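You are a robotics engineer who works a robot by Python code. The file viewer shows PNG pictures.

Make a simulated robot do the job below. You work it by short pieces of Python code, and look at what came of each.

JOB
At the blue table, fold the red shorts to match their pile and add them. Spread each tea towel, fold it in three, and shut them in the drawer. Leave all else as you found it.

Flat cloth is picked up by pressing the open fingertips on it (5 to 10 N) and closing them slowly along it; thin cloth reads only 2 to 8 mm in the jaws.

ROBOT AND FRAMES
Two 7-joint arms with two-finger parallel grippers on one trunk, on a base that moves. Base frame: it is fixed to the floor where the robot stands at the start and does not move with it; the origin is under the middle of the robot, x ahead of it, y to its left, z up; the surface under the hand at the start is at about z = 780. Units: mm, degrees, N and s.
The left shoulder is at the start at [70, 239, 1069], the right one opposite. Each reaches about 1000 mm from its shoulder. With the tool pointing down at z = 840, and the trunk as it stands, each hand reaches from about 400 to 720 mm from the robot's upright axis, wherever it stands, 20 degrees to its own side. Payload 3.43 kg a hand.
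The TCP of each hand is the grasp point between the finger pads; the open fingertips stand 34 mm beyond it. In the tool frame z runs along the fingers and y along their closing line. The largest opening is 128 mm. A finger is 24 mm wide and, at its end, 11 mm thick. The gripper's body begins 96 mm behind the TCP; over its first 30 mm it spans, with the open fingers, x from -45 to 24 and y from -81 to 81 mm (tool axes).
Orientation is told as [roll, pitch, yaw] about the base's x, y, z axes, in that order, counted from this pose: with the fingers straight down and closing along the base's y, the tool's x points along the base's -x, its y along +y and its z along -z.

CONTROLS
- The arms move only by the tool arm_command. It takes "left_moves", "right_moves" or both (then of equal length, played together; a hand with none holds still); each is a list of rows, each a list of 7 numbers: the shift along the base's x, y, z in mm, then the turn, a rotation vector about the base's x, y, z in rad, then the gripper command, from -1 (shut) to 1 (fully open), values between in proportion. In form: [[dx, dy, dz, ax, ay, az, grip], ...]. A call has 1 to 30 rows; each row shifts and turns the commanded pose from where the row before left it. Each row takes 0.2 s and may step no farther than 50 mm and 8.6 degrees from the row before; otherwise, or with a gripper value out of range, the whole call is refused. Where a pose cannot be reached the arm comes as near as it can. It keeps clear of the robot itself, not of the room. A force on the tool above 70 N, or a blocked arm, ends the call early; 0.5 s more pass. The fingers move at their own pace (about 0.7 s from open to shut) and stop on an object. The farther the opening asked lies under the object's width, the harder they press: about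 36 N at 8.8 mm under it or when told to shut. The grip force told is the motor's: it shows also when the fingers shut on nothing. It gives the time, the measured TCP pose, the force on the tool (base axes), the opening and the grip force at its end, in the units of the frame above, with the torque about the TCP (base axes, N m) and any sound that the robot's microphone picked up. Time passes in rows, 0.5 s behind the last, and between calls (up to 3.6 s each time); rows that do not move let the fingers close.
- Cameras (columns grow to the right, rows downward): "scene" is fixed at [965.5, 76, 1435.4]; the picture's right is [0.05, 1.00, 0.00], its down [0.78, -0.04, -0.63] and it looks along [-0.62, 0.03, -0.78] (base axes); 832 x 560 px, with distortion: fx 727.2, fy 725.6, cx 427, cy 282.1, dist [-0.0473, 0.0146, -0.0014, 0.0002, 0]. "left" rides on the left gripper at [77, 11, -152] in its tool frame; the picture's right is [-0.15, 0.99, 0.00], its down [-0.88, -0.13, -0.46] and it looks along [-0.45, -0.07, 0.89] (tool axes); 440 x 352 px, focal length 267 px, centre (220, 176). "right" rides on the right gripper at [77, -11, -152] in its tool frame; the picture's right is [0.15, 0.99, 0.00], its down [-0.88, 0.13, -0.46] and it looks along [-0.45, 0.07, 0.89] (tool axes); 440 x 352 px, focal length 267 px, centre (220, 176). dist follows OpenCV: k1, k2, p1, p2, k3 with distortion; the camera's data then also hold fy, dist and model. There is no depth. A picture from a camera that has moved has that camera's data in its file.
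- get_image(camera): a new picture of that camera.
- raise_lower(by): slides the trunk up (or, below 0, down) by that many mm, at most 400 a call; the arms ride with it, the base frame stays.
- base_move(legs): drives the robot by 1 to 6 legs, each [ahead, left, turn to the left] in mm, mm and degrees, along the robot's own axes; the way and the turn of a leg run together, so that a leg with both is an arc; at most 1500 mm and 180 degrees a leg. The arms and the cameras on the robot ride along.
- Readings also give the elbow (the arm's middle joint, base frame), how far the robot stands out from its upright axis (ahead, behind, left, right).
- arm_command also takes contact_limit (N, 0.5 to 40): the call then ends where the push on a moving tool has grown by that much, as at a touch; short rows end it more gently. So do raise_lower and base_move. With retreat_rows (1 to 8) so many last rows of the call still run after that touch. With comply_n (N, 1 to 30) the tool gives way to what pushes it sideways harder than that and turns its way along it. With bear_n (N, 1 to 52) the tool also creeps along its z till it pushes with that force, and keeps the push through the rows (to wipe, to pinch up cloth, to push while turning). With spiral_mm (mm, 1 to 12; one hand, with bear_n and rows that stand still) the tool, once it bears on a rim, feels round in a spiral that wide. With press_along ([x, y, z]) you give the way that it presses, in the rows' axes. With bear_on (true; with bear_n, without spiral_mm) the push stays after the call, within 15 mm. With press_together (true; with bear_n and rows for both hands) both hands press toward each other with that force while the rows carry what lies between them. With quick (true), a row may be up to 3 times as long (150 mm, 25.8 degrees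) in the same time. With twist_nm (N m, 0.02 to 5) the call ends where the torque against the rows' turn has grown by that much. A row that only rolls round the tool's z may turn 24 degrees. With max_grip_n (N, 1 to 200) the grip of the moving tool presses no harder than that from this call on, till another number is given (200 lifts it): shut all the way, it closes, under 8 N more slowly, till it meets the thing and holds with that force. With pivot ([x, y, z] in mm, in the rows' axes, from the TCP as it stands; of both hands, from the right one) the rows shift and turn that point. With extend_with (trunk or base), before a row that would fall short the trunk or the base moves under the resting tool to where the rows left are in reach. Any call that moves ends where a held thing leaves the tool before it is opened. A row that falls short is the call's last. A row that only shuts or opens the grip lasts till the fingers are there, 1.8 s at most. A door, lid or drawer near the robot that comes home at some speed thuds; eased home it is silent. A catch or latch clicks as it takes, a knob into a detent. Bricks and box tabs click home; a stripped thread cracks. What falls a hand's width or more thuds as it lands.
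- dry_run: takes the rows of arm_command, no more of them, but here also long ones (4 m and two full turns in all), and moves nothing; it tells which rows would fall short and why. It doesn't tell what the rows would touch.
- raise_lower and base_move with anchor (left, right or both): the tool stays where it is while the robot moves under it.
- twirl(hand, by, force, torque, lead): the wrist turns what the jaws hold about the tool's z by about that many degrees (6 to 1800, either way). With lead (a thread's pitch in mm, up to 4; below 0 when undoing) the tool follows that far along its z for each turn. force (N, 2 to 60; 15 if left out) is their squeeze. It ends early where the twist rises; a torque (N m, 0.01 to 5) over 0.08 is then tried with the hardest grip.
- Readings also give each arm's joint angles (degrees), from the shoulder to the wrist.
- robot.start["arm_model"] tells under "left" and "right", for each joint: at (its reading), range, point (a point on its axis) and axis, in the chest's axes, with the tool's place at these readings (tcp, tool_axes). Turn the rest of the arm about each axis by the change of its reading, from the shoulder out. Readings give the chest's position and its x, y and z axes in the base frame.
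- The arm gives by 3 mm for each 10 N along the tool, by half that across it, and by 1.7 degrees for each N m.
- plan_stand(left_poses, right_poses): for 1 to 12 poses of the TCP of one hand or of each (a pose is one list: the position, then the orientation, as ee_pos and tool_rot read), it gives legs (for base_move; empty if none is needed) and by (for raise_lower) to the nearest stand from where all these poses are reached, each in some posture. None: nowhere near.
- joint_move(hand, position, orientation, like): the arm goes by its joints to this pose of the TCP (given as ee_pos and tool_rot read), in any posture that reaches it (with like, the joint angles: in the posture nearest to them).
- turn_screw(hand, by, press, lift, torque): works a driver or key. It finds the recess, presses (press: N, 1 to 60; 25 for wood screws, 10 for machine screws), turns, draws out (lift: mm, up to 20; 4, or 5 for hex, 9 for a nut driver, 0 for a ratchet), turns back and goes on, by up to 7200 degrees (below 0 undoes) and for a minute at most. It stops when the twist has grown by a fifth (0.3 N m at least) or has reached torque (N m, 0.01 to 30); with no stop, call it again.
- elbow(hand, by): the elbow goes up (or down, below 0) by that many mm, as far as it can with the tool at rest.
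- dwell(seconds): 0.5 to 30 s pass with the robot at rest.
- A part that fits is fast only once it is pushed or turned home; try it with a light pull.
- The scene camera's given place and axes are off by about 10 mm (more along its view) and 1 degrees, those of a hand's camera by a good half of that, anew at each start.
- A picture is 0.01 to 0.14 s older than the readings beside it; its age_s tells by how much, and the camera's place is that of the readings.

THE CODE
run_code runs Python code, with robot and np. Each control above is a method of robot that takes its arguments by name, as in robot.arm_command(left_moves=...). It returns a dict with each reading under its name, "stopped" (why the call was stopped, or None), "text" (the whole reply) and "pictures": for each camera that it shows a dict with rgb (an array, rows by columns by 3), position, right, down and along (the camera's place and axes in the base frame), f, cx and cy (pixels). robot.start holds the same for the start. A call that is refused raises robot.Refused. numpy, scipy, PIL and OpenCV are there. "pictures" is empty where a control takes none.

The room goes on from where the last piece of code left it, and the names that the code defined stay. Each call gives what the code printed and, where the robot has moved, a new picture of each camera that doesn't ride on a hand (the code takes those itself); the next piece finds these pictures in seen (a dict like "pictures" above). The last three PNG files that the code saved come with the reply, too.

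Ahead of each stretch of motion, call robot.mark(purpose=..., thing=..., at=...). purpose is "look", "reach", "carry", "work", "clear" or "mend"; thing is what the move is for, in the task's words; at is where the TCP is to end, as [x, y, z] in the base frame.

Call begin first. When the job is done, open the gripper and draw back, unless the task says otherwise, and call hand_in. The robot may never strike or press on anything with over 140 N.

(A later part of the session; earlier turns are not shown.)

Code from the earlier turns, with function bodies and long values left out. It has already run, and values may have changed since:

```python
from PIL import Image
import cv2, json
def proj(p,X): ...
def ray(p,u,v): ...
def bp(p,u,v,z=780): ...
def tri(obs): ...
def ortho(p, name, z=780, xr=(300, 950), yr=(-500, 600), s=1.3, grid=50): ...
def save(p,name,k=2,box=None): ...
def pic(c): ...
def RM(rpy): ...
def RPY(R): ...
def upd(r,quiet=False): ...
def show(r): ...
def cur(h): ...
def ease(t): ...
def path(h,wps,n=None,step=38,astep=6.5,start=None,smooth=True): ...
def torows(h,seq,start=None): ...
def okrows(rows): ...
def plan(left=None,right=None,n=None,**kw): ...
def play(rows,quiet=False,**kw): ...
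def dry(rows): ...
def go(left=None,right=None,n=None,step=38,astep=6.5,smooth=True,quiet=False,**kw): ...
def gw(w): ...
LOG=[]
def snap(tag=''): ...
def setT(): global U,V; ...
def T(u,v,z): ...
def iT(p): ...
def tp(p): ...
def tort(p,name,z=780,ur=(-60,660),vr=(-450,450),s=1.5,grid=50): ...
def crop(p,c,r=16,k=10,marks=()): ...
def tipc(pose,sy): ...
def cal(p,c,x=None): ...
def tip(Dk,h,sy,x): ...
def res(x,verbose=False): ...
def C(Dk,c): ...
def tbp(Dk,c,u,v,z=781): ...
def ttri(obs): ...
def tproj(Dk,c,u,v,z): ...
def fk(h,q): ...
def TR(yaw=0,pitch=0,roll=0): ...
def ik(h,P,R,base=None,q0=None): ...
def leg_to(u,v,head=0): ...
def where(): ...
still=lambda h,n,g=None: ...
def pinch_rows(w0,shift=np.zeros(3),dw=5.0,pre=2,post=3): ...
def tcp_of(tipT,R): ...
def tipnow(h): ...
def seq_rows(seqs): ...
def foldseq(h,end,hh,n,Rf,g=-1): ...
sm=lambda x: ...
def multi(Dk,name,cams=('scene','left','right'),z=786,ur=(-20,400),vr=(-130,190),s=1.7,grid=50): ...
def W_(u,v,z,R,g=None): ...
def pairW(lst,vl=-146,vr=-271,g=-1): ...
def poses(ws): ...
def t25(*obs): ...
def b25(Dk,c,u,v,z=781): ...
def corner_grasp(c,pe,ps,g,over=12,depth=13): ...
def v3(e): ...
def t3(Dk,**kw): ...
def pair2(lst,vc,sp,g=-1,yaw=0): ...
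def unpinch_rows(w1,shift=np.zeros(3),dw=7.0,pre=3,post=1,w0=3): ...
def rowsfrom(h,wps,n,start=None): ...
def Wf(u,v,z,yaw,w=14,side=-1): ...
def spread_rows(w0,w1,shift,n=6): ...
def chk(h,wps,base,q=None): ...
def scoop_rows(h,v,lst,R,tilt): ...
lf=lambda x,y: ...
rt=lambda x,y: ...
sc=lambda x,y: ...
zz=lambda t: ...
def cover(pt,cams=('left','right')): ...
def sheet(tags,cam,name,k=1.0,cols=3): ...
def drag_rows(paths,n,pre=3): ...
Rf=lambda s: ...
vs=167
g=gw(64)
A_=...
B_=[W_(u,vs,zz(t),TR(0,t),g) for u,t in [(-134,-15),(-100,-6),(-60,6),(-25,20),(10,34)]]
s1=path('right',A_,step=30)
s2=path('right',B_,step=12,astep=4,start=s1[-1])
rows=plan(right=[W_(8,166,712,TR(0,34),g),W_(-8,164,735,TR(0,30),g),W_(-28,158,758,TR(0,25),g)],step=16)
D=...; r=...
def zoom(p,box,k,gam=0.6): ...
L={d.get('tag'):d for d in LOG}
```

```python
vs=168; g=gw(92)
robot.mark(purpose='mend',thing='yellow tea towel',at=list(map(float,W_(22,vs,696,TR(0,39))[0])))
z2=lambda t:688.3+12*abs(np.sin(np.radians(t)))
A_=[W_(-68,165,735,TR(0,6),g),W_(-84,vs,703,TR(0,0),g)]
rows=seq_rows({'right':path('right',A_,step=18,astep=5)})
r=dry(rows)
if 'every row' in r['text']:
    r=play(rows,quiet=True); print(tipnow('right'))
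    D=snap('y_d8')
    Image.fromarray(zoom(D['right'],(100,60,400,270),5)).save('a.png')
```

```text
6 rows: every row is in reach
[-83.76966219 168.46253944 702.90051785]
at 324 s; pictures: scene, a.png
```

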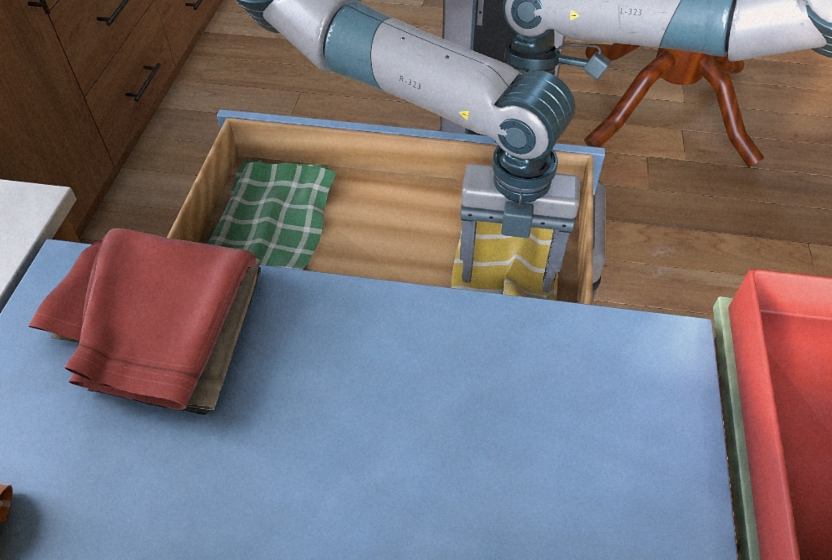

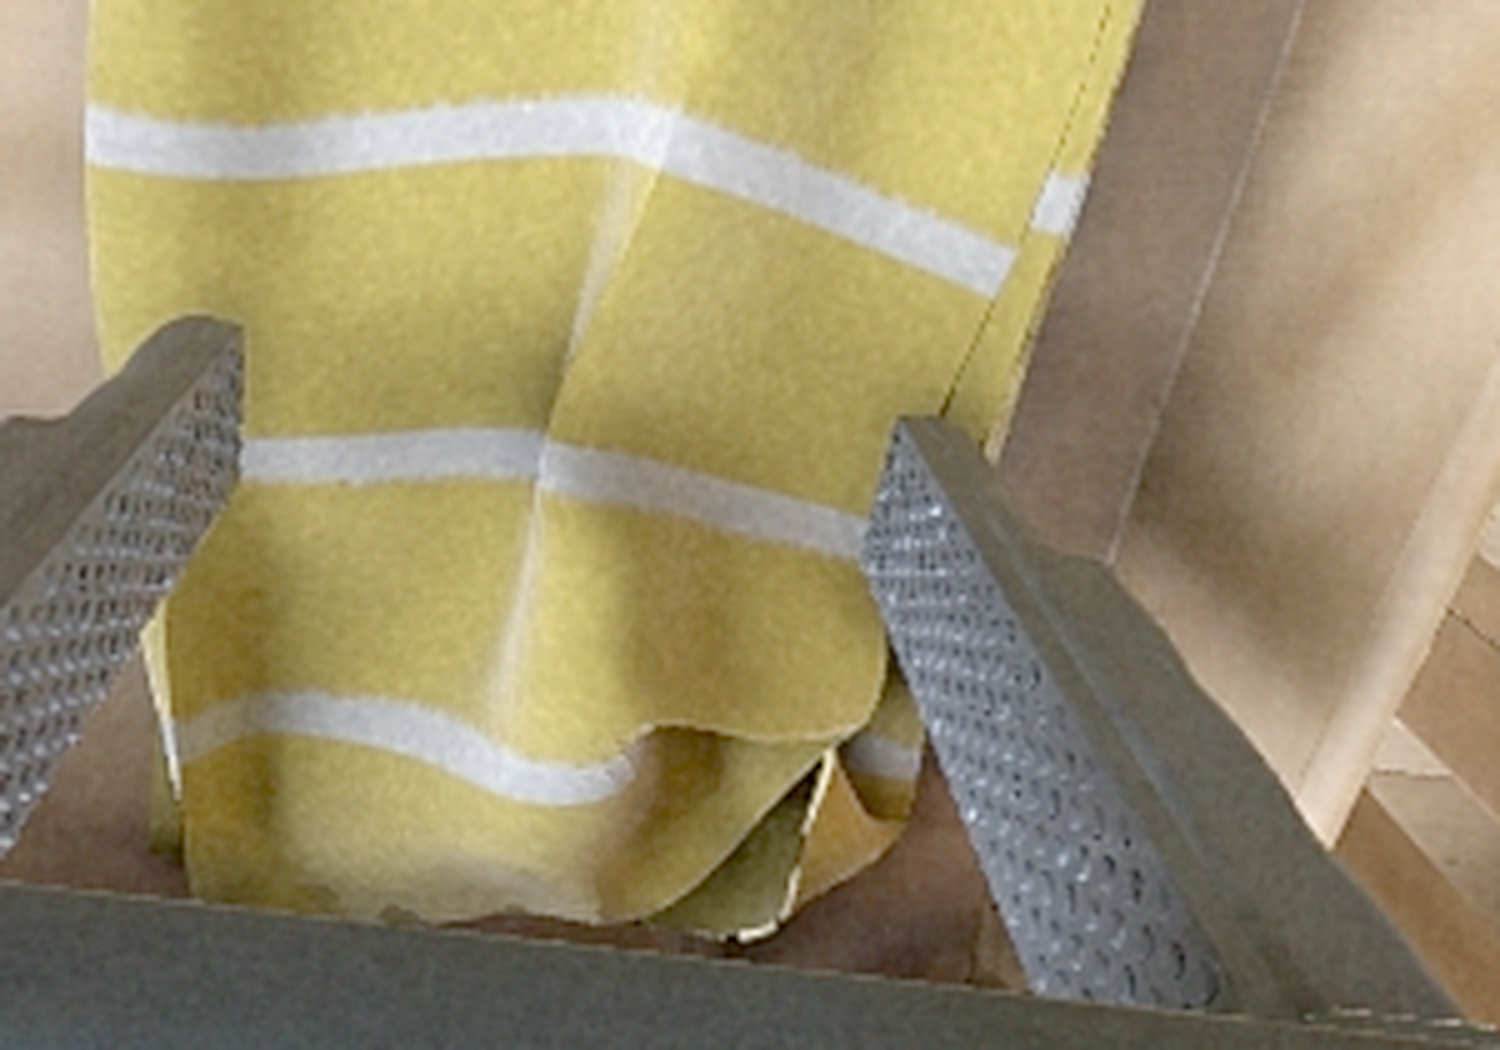

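```python
L={d.get('tag'):d for d in LOG}
a=lambda x,y:(L['y_d6'],'right',110+x/5.5,30+y/5.5); b=lambda x,y:(L['y_d7'],'right',140+x/7,30+y/7); c=lambda x,y:(L['y_d8'],'right',100+x/5,60+y/5)
for t in('y_d6','y_d7','y_d8'): print(np.round(iT(C(L[t],'right')['position'])))
print('fold corner',ttri([a(1085,535),b(1050,520),c(832,750)]))
print('crest left',ttri([a(1190,490),b(1110,490),c(868,715)]))
print('crest mid',ttri([a(900,542),b(850,497),c(670,727)]))
print('fold bend',ttri([a(1150,610),b(1132,620),c(908,825)]))
print('fold stripe6',ttri([a(1215,520),b(1165,540),c(918,762)]))
print('top stripe5 edge',ttri([a(1270,220),b(1175,232)]))
print('bottom far',ttri([a(985,690),b(960,735),c(785,920)]))
```

```text
[-150.  161.  809.]
[-170.  152.  893.]
[-153.  164.  886.]
fold corner (array([-41.5, 216. , 709.6]), [array([ 2. , -0.4]), array([-0. ,  0.2]), array([-1.3,  0.2])])
crest left (array([-48.3, 221.5, 709.6]), [array([-1.8,  0.9]), array([ 1. , -1.5]), array([0.3, 0.8])])
crest mid (array([-52.2, 190. , 724.6]), [array([-5. ,  0.8]), array([ 1.4, -0.6]), array([ 1.8, -0.1])])
fold bend (array([-23.5, 233.3, 702.4]), [array([ 4.2, -0.6]), array([-0.5,  0.3]), array([-2.4,  0.5])])
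fold stripe6 (array([-32.9, 235.2, 697.1]), [array([ 1.4, -0.3]), array([ 0. , -0.3]), array([-0.9,  0.6])])
top stripe5 edge (array([-72.5, 219.5, 700.1]), [array([ 1.1, -0.5]), array([-0.6,  0.3])])
bottom far (array([  1. , 219.6, 700. ]), [array([-0.7,  0.1]), array([ 0.5, -0.2]), array([0.1, 0.1])])
at 324 s; pictures: none, as the robot has not moved
```

```python
vs=168.5; g=gw(80)
z2=lambda t:686.9+12*abs(np.sin(np.radians(t)))
B_=[W_(-84,vs,695,TR(0,0),g)]+[W_(u,vs,z2(t),TR(0,t),g) for u,t in [(-76,2),(-50,11),(-20,22),(4,32),(23,39)]]
rows=seq_rows({'right':path('right',B_,step=9,astep=3.5)})
r=dry(rows)
if 'every row' in r['text']:
    r=play(rows); print(tipnow('right'))
    D=snap('y_d9')
    Image.fromarray(np.hstack([zoom(D['left'],(0,0,440,352),2,0.8),zoom(D['right'],(0,0,440,352),2,0.6)])).save('b.png')
```

```text
13 rows: every row is in reach
t 326.6 stopped: None
left [225.3 247.4 735.7] [  14.9    0.  -101.9] F [ 1.7  0.  -0.9] w 4.5 gf 7.3 q [  62.   22. -112.  121.   36.  -84.   21.] el [305.0, 554.0, 1052.0]
right [470.2 199.8 721.3] [ -0.1 -38.8 -11.8] F [-0.2  0.7  0.6] w 79.6 gf 0.1 q [ 54.   6. -94.  79.  15. -73.  89.] el [167.0, -55.0, 1001.0]
  > right joints allow a turn about the tool's z of: [110.0, -300.0]
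[ 22.2600329  168.47143418 694.80254955]
at 327 s; pictures: scene, b.png
```

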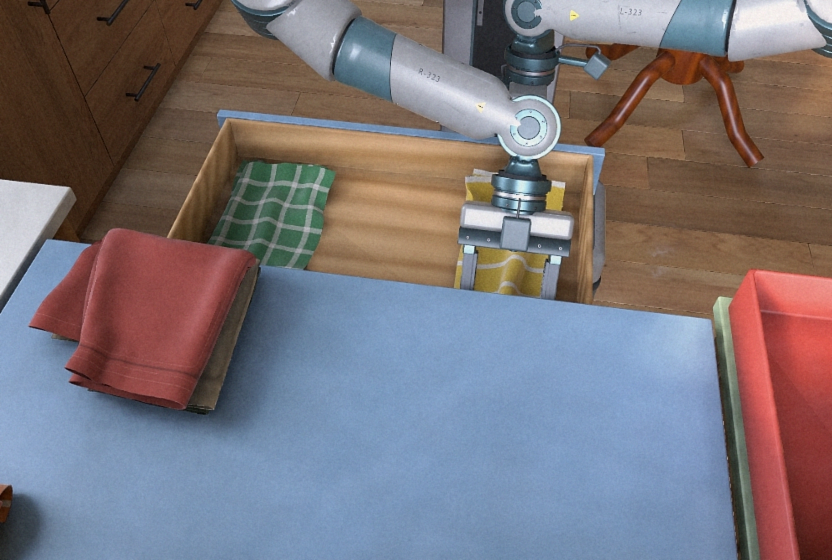

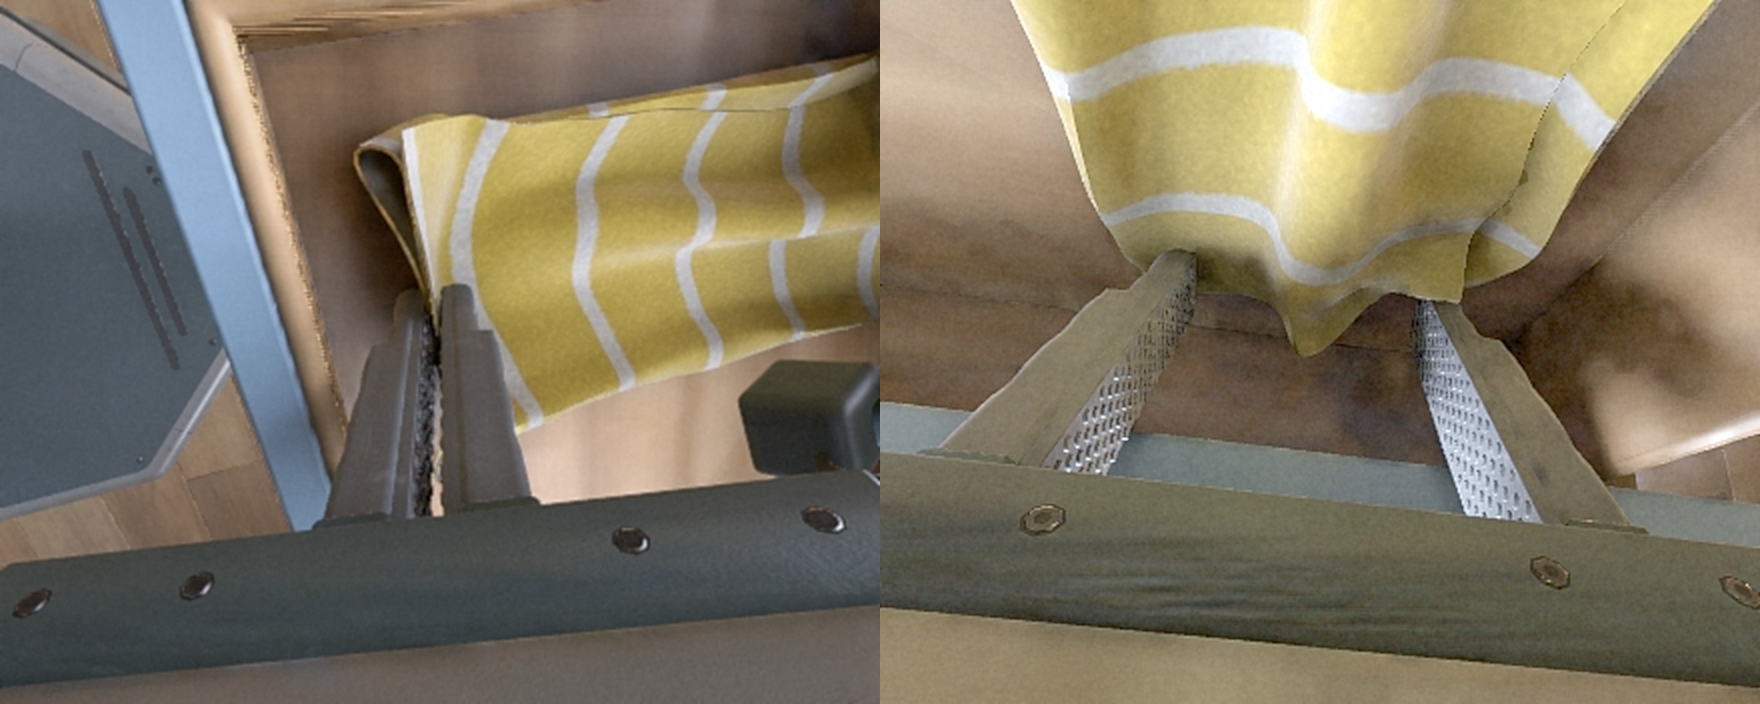

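```python
L={d.get('tag'):d for d in LOG}
def crop_at(d,c,pt,rad,size=840,gam=0.85):
    p=C(d,c); uv=proj(p,T(*pt)[None])[0]; dist=np.linalg.norm(p['position']-T(*pt)); r=rad*267/dist
    box=tuple(int(round(x)) for x in(uv[0]-r,uv[1]-r,uv[0]+r,uv[1]+r)); k=size/(box[2]-box[0])
    im=np.array(Image.fromarray(p['rgb']).crop(box).resize((size,size),Image.LANCZOS)); im=(255*(im/255.)**gam).astype(np.uint8)
    print(d.get('tag'),c,'cam',np.round(iT(p['position'])),'box',box,'k',round(k,3)); return im
Image.fromarray(np.hstack([crop_at(L['g_hi'],'right',(470,-255,800),170),crop_at(L['overpile'],'right',(450,-255,800),180)])).save('a.png')
Image.fromarray(np.hstack([crop_at(L['overpile'],'left',(450,-255,800),200),crop_at(L['g_lift'],'right',(450,-255,800),190)])).save('b.png')
Image.fromarray(np.hstack([crop_at(L['y_d0'],'right',(400,-275,800),130),crop_at(L['g_hover'],'right',(480,-235,800),140)])).save('c.png')
```

```text
g_hi right cam [ 354. -178. 1118.] box (-27, -40, 235, 221) k 3.206
overpile right cam [ 166. -343. 1180.] box (2, -17, 201, 182) k 4.221
overpile left cam [ 174.  -67. 1188.] box (227, 39, 436, 247) k 4.019
g_lift right cam [ 227.  -85. 1291.] box (34, 3, 213, 183) k 4.693
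y_d0 right cam [ 204. -137. 1080.] box (-9, 107, 179, 295) k 4.468
g_hover right cam [ 355. -178. 1018.] box (-68, -12, 222, 278) k 2.897
at 327 s; pictures: a.png, b.png, c.png
```

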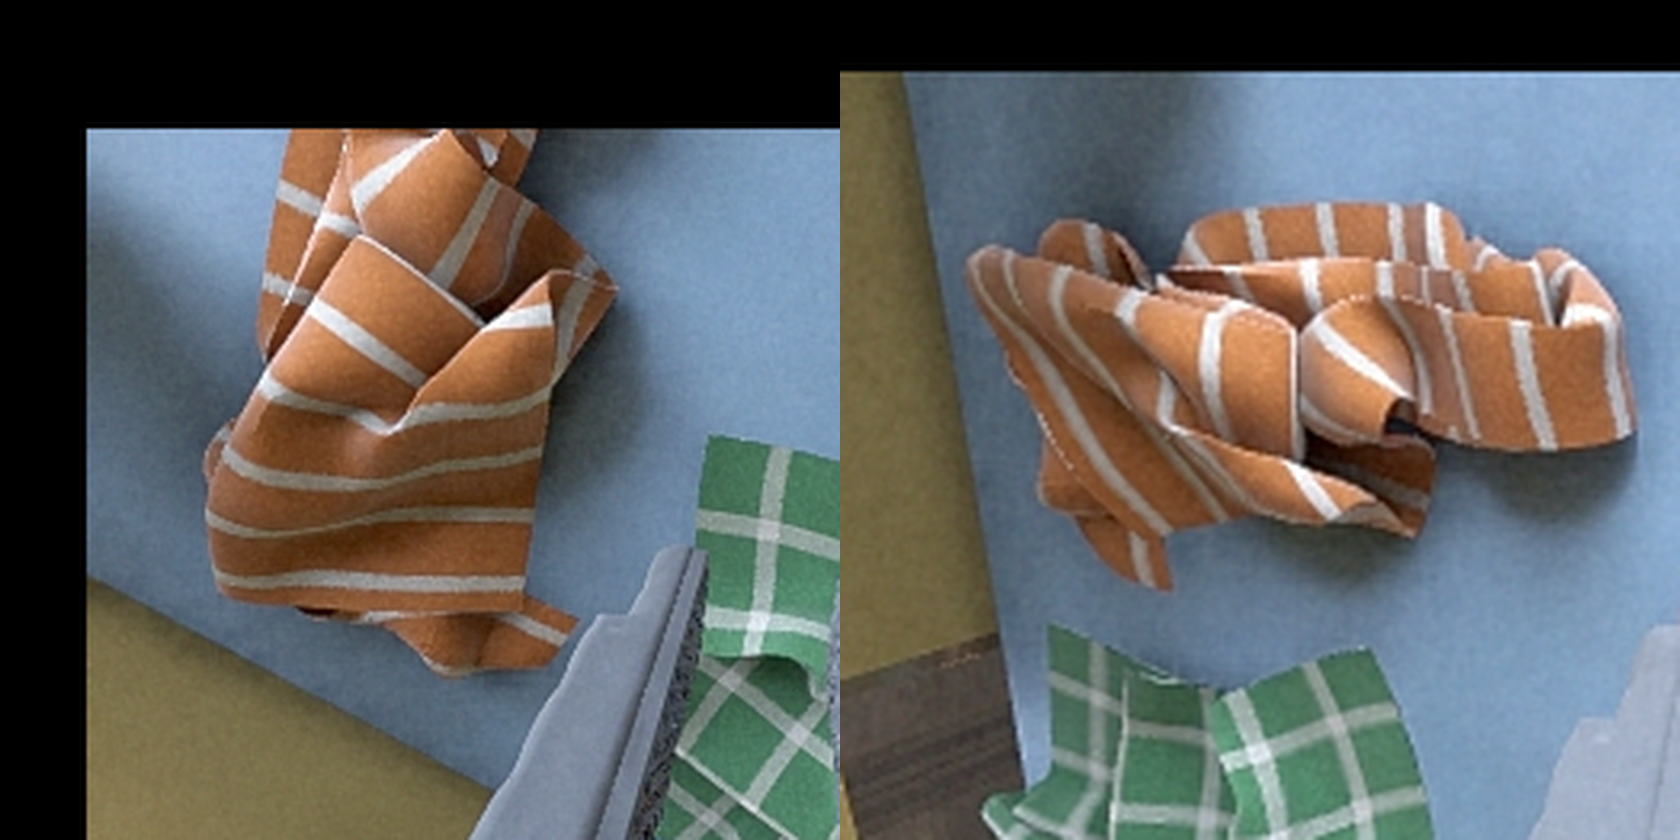

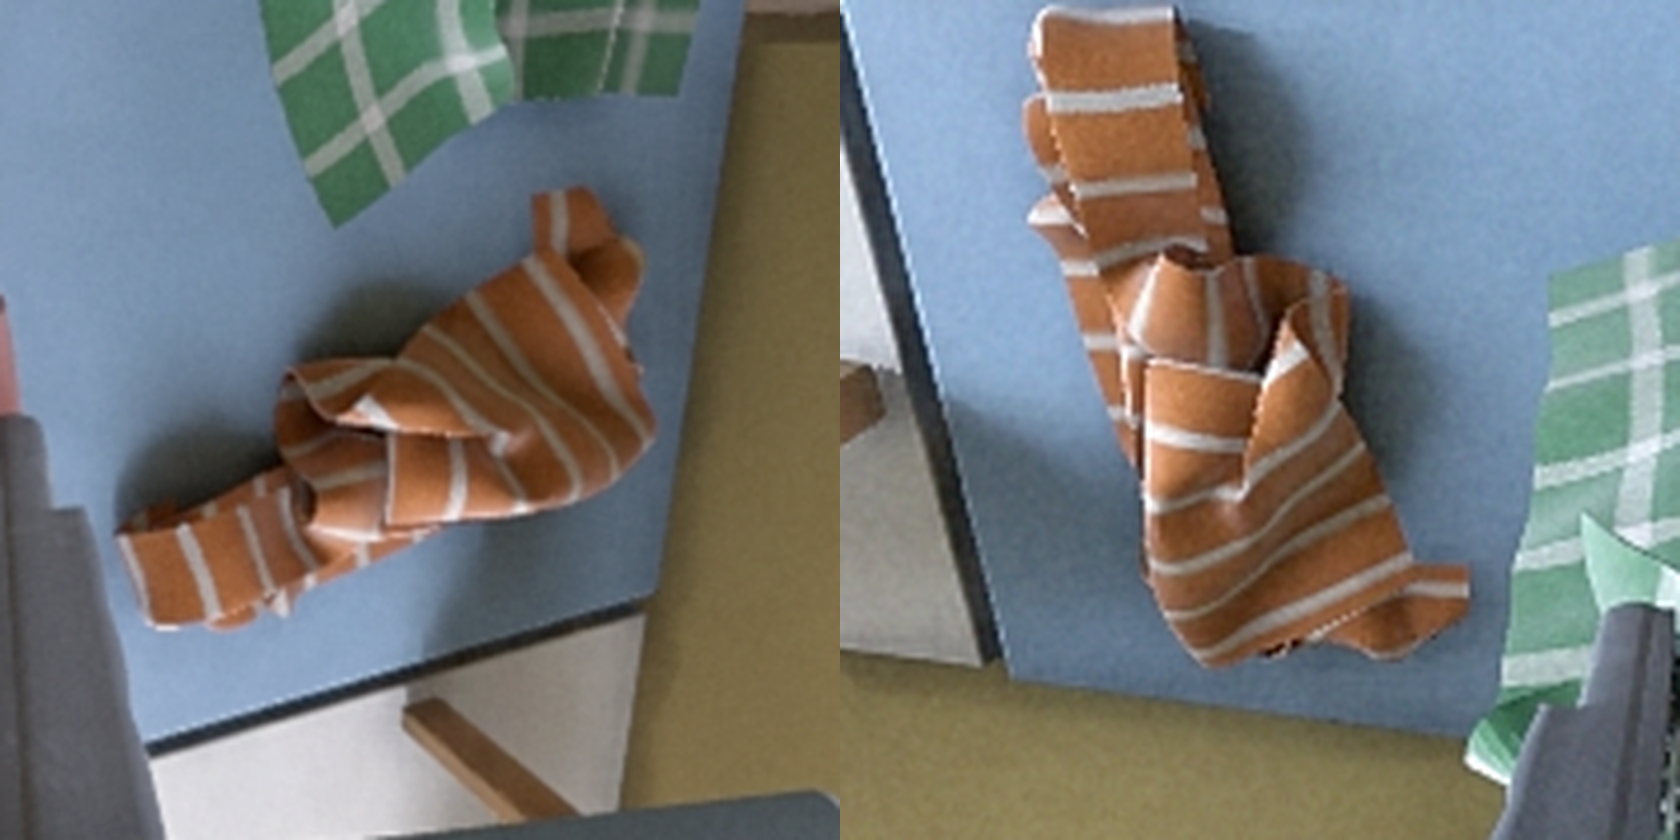

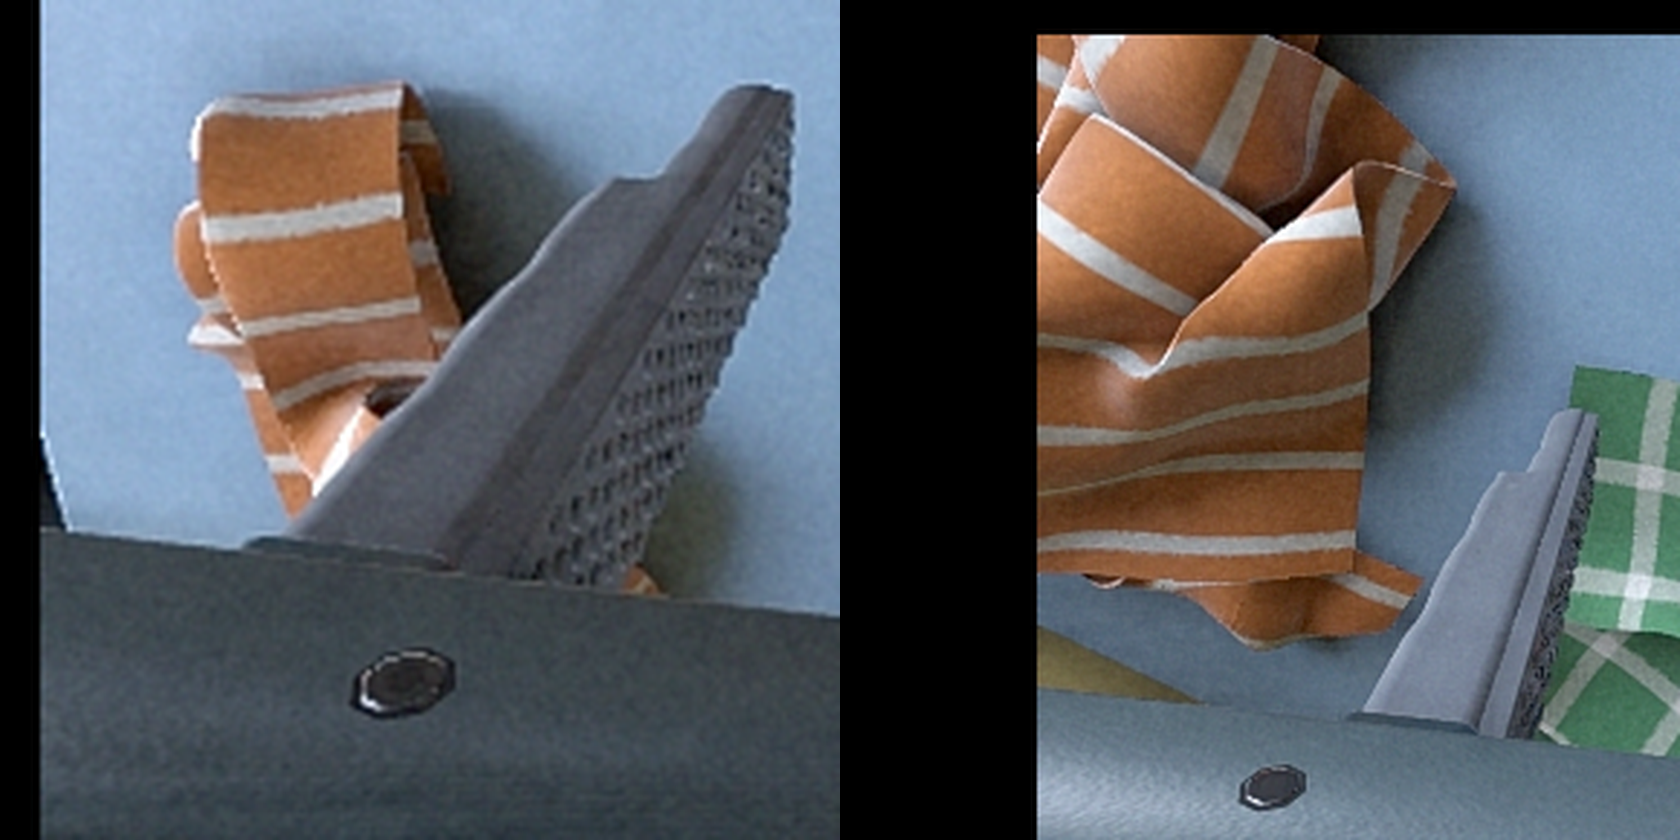

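```python
h1=lambda x,y:(L['g_hi'],'right',x/3.206-27,y/3.206-40)
h2=lambda x,y:(L['g_hover'],'right',(x-840)/2.897-68,y/2.897-12)
h3=lambda x,y:(L['overpile'],'right',(x-840)/4.221+2,y/4.221-17)
h4=lambda x,y:(L['overpile'],'left',x/4.019+227,y/4.019+39)
h5=lambda x,y:(L['g_lift'],'right',(x-840)/4.693+34,y/4.693+3)
def tt(n,o):
    X,e=ttri(o); print(n,X,np.round(np.abs(np.array(e)).max(),1))
tt('A',[h1(525,611),h2(1355,575),h3(1160,540),h4(540,247),h5(1413,567)])
tt('A stripe1',[h1(525,583),h2(1356,540),h3(1170,530),h4(527,259),h5(1408,555)])
tt('A stripe2',[h1(534,515),h2(1362,460),h3(1225,521),h4(470,294),h5(1388,500)])
tt('A stripe3',[h1(541,453),h2(1367,385),h4(425,327),h5(1362,445)])
tt('A stripe4',[h1(550,392),h2(1367,320),h4(397,360),h5(1338,402)])
tt('B',[h1(578,617),h2(1424,577),h3(1171,590),h4(533,194),h5(1469,566)])
tt('B edge2',[h1(548,662),h2(1388,630),h3(1125,578),h4(585,186),h5(1467,617)])
tt('B hump',[h1(450,675),h2(1255,648),h3(1040,495),h4(640,250),h5(1395,660)])
tt('far fold',[h1(222,592),h3(968,268),h4(655,430),h5(1210,665)])
tt('loop tip',[h1(616,290),h2(1456,186),h3(1415,537),h4(292,368),h5(1347,293)])
tt('peak',[h1(549,270),h2(1354,165),h5(1297,298),h4(322,418)])
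tt('top crest',[h1(360,236),h2(1098,114),h3(1292,325),h4(388,528),h5(1148,358)])
print('shelf/sill end',ttri([(L['g_d1'],'left',822/2,226/2),(L['y_d1'],'left',765/2,360/2),(L['g_d0'],'left',818/2,396/2),(L['y_d0'],'left',795/2,450/2)]))
```

```text
A [ 516.4 -193.7  787.2] 4.5
A stripe1 [ 509.6 -198.4  785.1] 1.6
A stripe2 [ 483.  -208.   784.6] 1.2
A stripe3 [ 456.4 -215.8  793. ] 1.8
A stripe4 [ 432.  -220.5  809.9] 1.0
B [ 511.2 -172.3  784. ] 0.9
B edge2 [ 536.7 -172.9  784.2] 1.3
B hump [ 560.6 -204.8  794.5] 2.6
far fold [ 572.2 -289.1  802.1] 0.7
loop tip [ 394.3 -220.5  790. ] 1.2
peak [ 399.8 -239.3  803.4] 2.4
top crest [ 424.1 -291.4  815. ] 4.0
shelf/sill end (array([ 561.6, -161.2, 1013.8]), [array([0.3, 0.2]), array([ 0.4, -0.4]), array([-1.1, -0.1]), array([0. , 0.4])])
at 327 s; pictures: none, as the robot has not moved
```

```python
def wallview(d,c,u0=600,vr=(-500,500),zr=(760,1500),s=0.85):
    p=C(d,c); W=int((vr[1]-vr[0])*s);H=int((zr[1]-zr[0])*s)
    Vv,Z=np.meshgrid(vr[1]-np.arange(W)/s,zr[1]-np.arange(H)/s)
    P=T(u0,0,0)+Vv[...,None]*V+Z[...,None]*np.array([0,0,1.])
    uv=np.nan_to_num(proj(p,P),nan=-10).astype(np.float32); im=np.ascontiguousarray(cv2.remap(p['rgb'],uv[...,0],uv[...,1],cv2.INTER_CUBIC))
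    for z in range(800,zr[1],100): r=int((zr[1]-z)*s); cv2.line(im,(0,r),(25,r),(255,255,0),1); cv2.putText(im,str(z),(2,r-2),0,0.4,(255,255,0),1)
    for v in range(vr[0]+100,vr[1],100): cc=int((vr[1]-v)*s); cv2.line(im,(cc,0),(cc,20),(255,255,0),1); cv2.putText(im,str(v),(cc+2,12),0,0.4,(255,255,0),1)
    return im
Image.fromarray(np.hstack([wallview(L['g_d3'],'left'),wallview(L['y_d3'],'left')])).save('a.png')
Image.fromarray(np.hstack([np.rot90(zoom(L['y_d2']['left'],(220,0,440,300),3,0.9)),np.rot90(zoom(L['g_d2']['left'],(220,0,440,300),3,0.9))])).save('b.png')
```

```text
at 327 s; pictures: a.png, b.png
```

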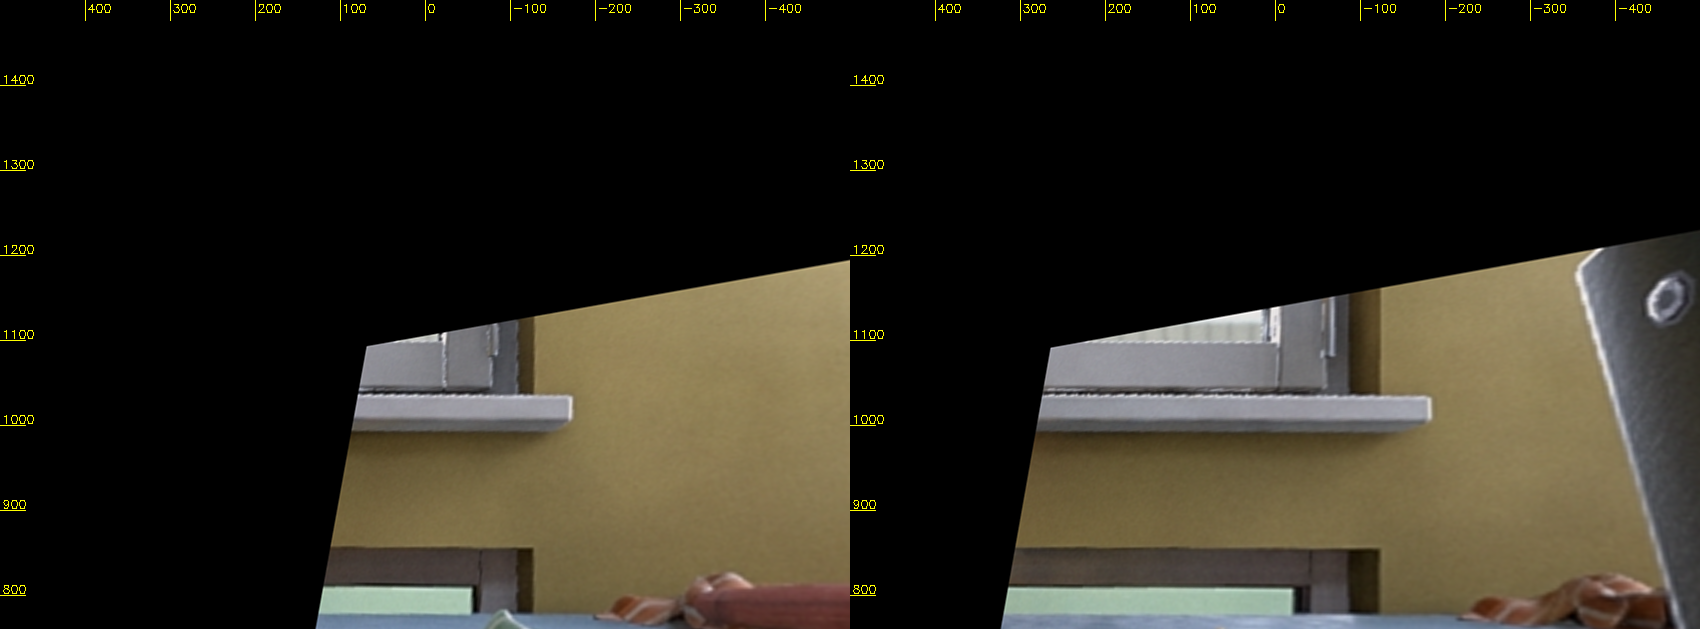

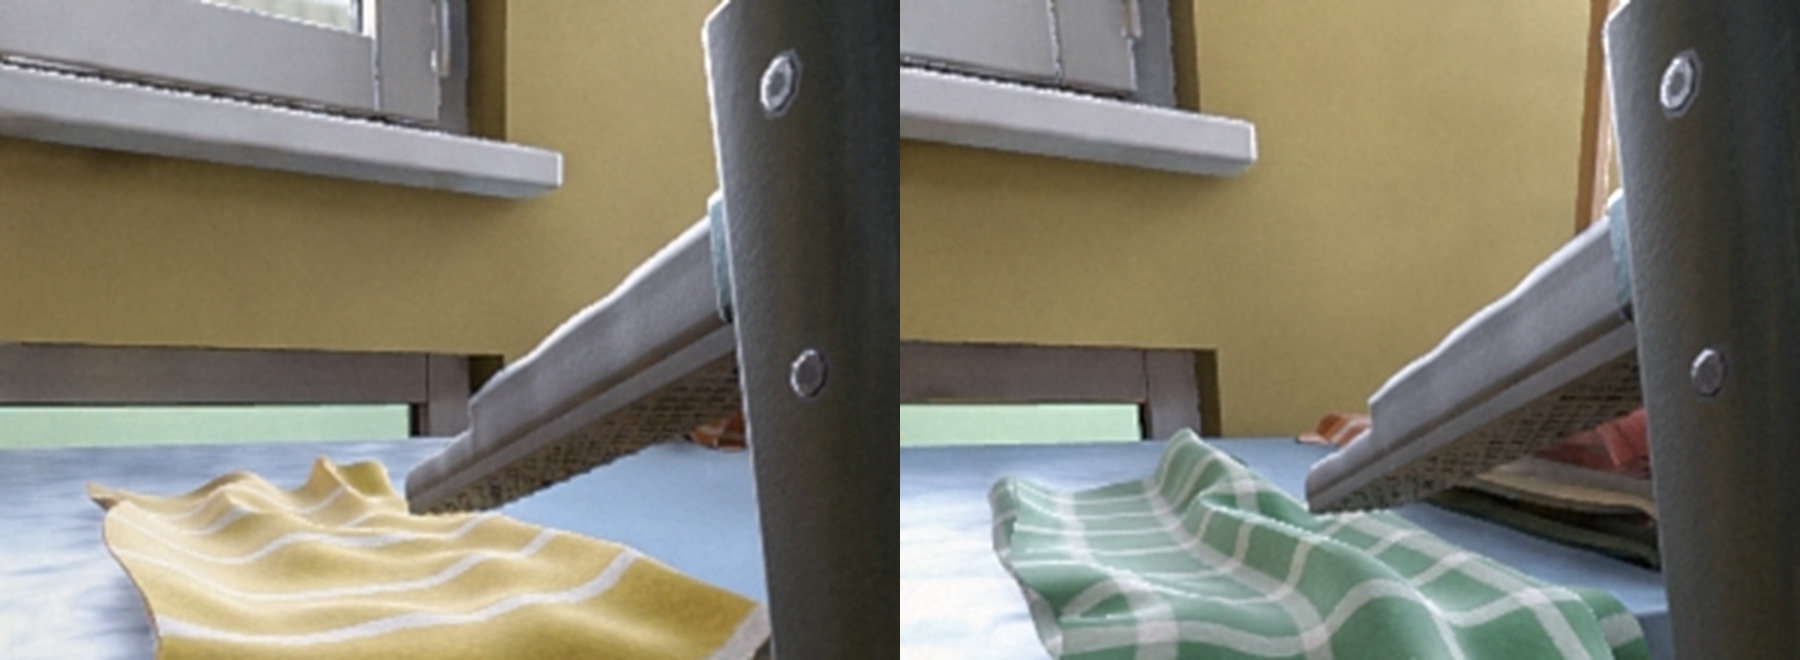

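```python
robot.mark(purpose='clear',thing='yellow tea towel',at=list(map(float,W_(46,211,900,TR())[0])))
p0,R0l=cur('left'); yl=R0l[:,1]*np.sign(R0l[:,1]@U)
s0=[(p0+yl*3.5,R0l,gw(20)),(p0+yl*7,R0l,gw(20))]
sl=s0+path('left',[W_(-235,165,722,TR(-90,11),gw(20)),W_(-238,165,752,TR(-90,10),gw(20)),W_(-232,185,805,TR(-85,10),gw(26)),W_(-190,260,870,TR(-60,6),gw(40)),W_(-70,270,900,TR(-20,0),gw(46))],step=27,start=s0[-1])
k=8
pr,Rr=cur('right'); g=gw(80)
sr=[(pr,Rr,g)]*k+path('right',[W_(24,168,707,TR(0,46),g),W_(10,168,719,TR(0,46),g),W_(-12,165,738,TR(0,40),g),W_(-35,150,765,TR(0,28),g)],n=len(sl)-k)
rows=seq_rows({'left':sl,'right':sr}); r=dry(rows)
for i,(a,b) in enumerate(zip(sl,sr)): print(i,np.round(iT(a[0]+a[1][:,2]*34)),np.round(iT(b[0]+b[1][:,2]*34)))
```

```text
17 rows: left hand would fall short: row 6, 7, 8, 9, 10, 11, 12 (row 6: the arm would meet the other arm; short by 27.0 mm and 2.0 degrees; another posture of the arm reaches the last pose; with extend_with the robot looks for a place from which the rows are in reach)
right hand would fall short: row 10, 11, 12 (row 10: the arm would meet the other arm; short by 4.0 mm and 3.0 degrees; another posture of the arm reaches the last pose; with extend_with the robot looks for a place from which the rows are in reach)
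0 [-236.  165.  704.] [ 22. 168. 695.]
1 [-233.  165.  705.] [ 22. 168. 695.]
2 [-235.  165.  719.] [ 22. 168. 695.]
3 [-237.  165.  739.] [ 22. 168. 695.]
4 [-238.  166.  762.] [ 22. 168. 695.]
5 [-235.  175.  788.] [ 22. 168. 695.]
6 [-231.  189.  811.] [ 22. 168. 695.]
7 [-223.  213.  833.] [ 22. 168. 695.]
8 [-210.  240.  853.] [ 23. 168. 697.]
9 [-194.  259.  868.] [ 24. 168. 702.]
10 [-175.  263.  877.] [ 20. 168. 711.]
11 [-156.  267.  885.] [  2. 167. 725.]
12 [-136.  270.  891.] [-11. 165. 737.]
13 [-117.  272.  895.] [-21. 162. 747.]
14 [-99. 272. 898.] [-28. 158. 755.]
15 [-83. 271. 900.] [-33. 154. 761.]
16 [-70. 270. 900.] [-35. 150. 765.]
at 327 s; pictures: scene
```

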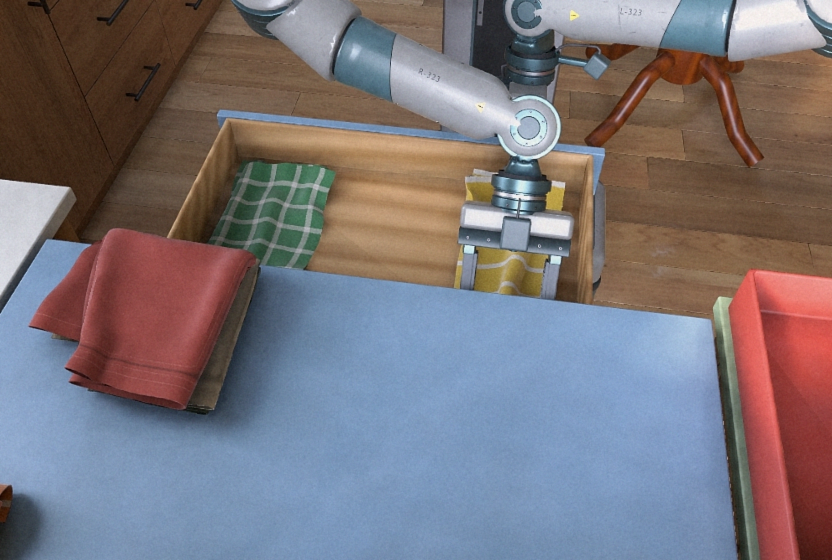

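```python
s0=[(p0+yl*3.0,R0l,gw(20)),(p0+yl*6,R0l,gw(20))]
sl=s0+path('left',[W_(-238,165,722,TR(-90,14),gw(20)),W_(-245,168,752,TR(-90,15),gw(20)),W_(-260,205,792,TR(-90,16),gw(24)),W_(-240,300,850,TR(-70,10),gw(36)),W_(-140,345,890,TR(-35,4),gw(46))],step=27,start=s0[-1])
k=9
sr=[(pr,Rr,g)]*k+path('right',[W_(24,168,707,TR(0,46),g),W_(10,168,719,TR(0,46),g),W_(-12,165,738,TR(0,40),g),W_(-35,150,765,TR(0,28),g)],n=8)
while len(sl)<len(sr): sl.append(sl[-1])
while len(sr)<len(sl): sr.append(sr[-1])
rows=seq_rows({'left':sl,'right':sr}); r=dry(rows)
if 'every row' in r['text']:
    r=play(rows); print(tipnow('left'),tipnow('right'))
    D=snap('y_d10')
    Image.fromarray(np.hstack([zoom(D['left'],(0,0,440,352),2,0.8),zoom(D['right'],(0,0,440,352),2,0.7)])).save('b.png')
```

```text
17 rows: every row is in reach
t 331.4 stopped: None
left [365.6 400.9 923.4] [  2.   -3.1 -46.6] F [ 0.2  0.6 -0.2] w 46.8 gf 0.0 q [ 78.  49. -91. 122.  75. -84.  39.] el [284.0, 735.0, 1193.0]
right [416.2 192.3 794.7] [  0.  -28.3 -11.7] F [ 1.1  0.7 -0.2] w 79.6 gf 0.1 q [ 58.  12. -88.  96.  30. -86.  85.] el [173.0, -97.0, 1028.0]
  > left joints allow a turn about the tool's z of: [210.0, -140.0]
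  > right joints allow a turn about the tool's z of: [130.0, -300.0]
[-140.06558288  344.19994078  889.47043478] [-34.28245617 150.27327357 764.76376998]
at 331 s; pictures: scene, b.png
```

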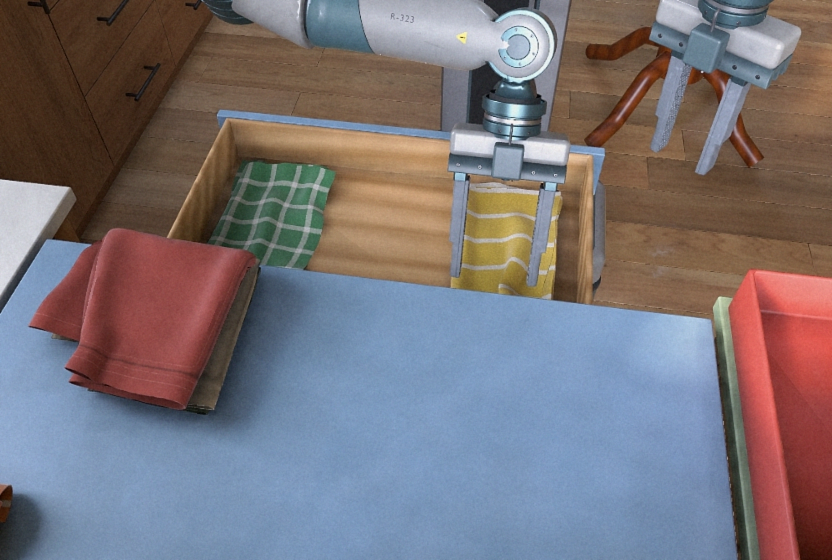

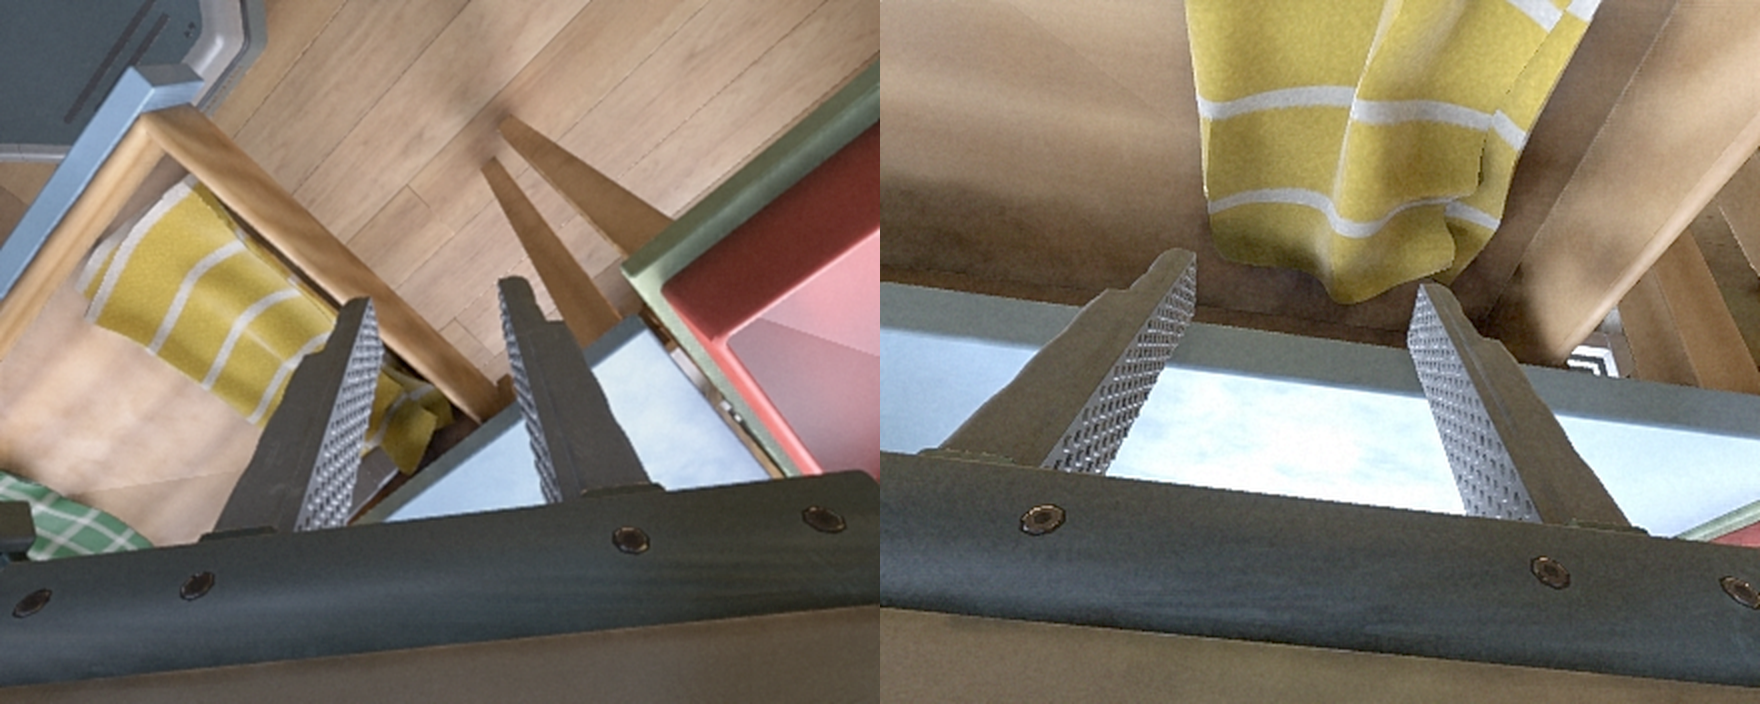

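```python
multi(D,'c.png',cams=('scene','left','right'),z=690,ur=(-300,80),vr=(50,290),s=2.3,grid=50)
L={d.get('tag'):d for d in LOG}
tt('ridge end',[(D,'right',(1340-880)/2,303/2),(L['y_d9'],'right',(1305-880)/2,355/2)])
tt('ridge s6',[(D,'right',(1350-880)/2,228/2),(L['y_d9'],'right',(1315-880)/2,275/2)])
tt('ridge s5',[(D,'right',(1355-880)/2,105/2),(L['y_d9'],'right',(1345-880)/2,112/2)])
tt('corner',[(D,'right',(1452-880)/2,265/2),(D,'left',438/2,417/2)])
```

```text
ridge end [ 20.2 170.  718.4] 0.7
ridge s6 [-26.  167.8 715.4] 2.4
ridge s5 [-83.4 163.6 719.7] 15.4
corner [6.000e-01 2.216e+02 7.013e+02] 0.2
at 331 s; pictures: c.png
```

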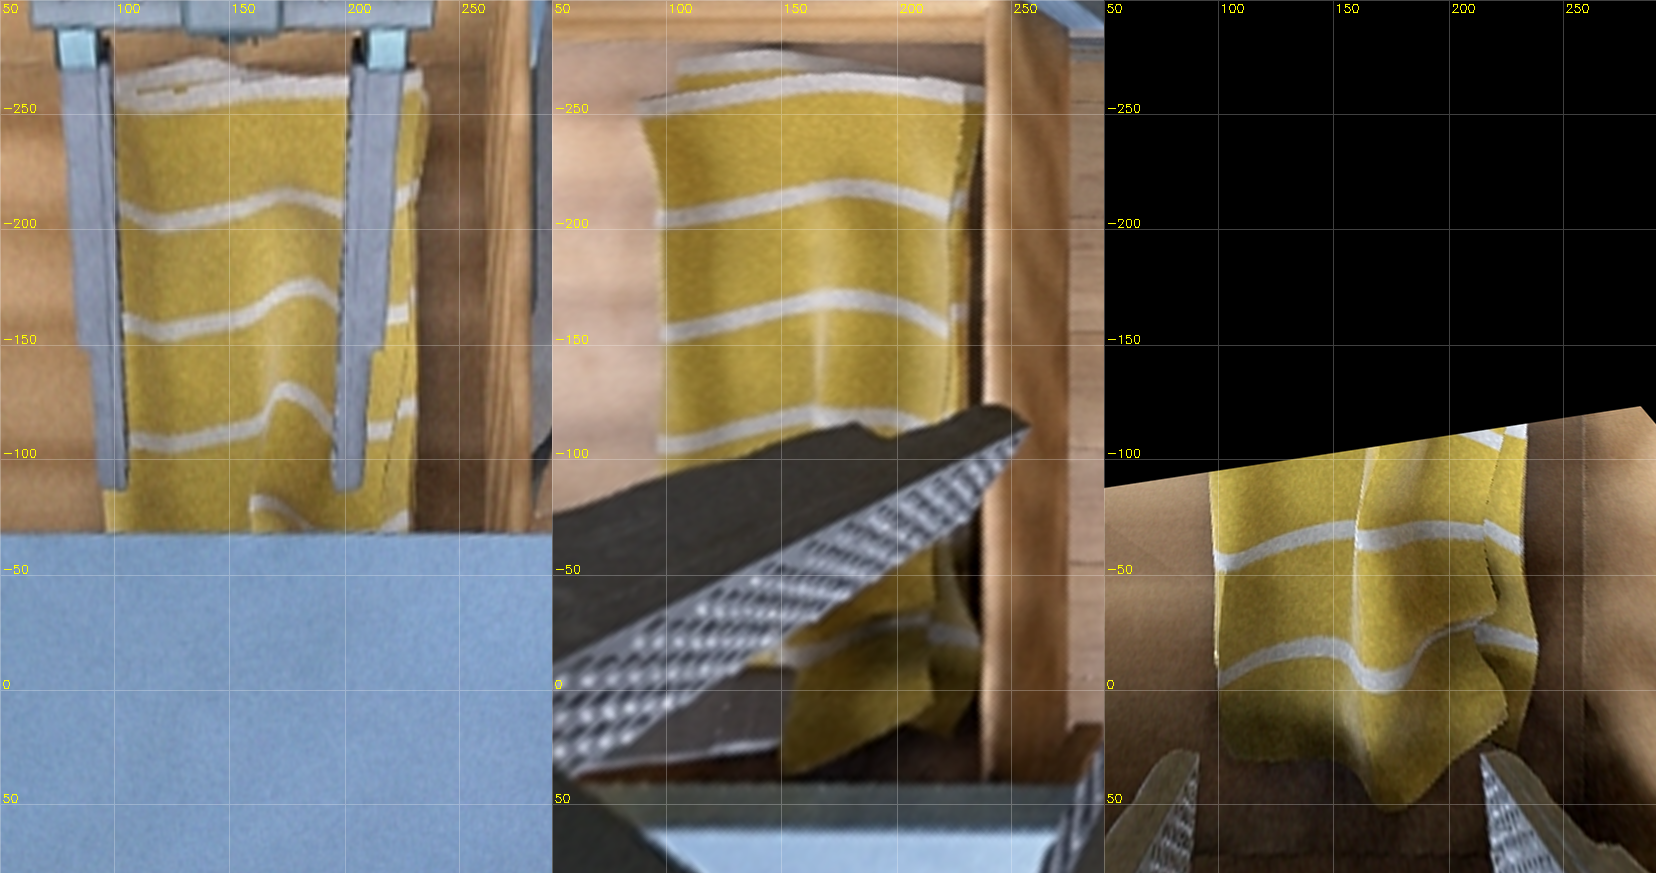

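```python
robot.mark(purpose='mend',thing='yellow tea towel',at=list(map(float,W_(-45,168,690,TR(0,14))[0])))
Rp=TR(0,14)
rows=plan(right=[W_(-44,166,728,TR(0,17),gw(60)),W_(-45,168,692,Rp,gw(58))],step=14)
r=play(rows,quiet=True); print(tipnow('right'),r['right_force'])
rows={'right':still('right',4,gw(58))+spread_rows(58,82,7*V,n=5)}
r=play(rows,bear_n=7,press_along=[0,0,-1]); print(tipnow('right'))
D=snap('y_d11')
Image.fromarray(np.hstack([zoom(D['left'],(0,0,440,352),2,0.8),zoom(D['right'],(0,0,440,352),2,0.7)])).save('b.png')
```

```text
[-45.49243509 168.19652237 691.68143448] [0.9, 0.2, 0.4]
t 335.5 stopped: None
left [365.3 400.7 923.6] [  2.1  -3.1 -46.6] F [ 0.4  0.8 -0.2] w 46.8 gf 0.1 q [ 78.  49. -91. 122.  75. -84.  39.] el [284.0, 735.0, 1193.0]
right [418.6 215.8 722.2] [ -0.1 -13.9 -11.7] F [ 0.1 -1.9  7.3] w 81.2 gf 0.0 q [ 55.   6. -86.  78.  42. -80.  75.] el [175.0, -50.0, 1010.0]
  > right joints allow a turn about the tool's z of: [130.0, -270.0]
[-44.64908097 173.71235797 689.19568989]
at 336 s; pictures: scene, b.png
```

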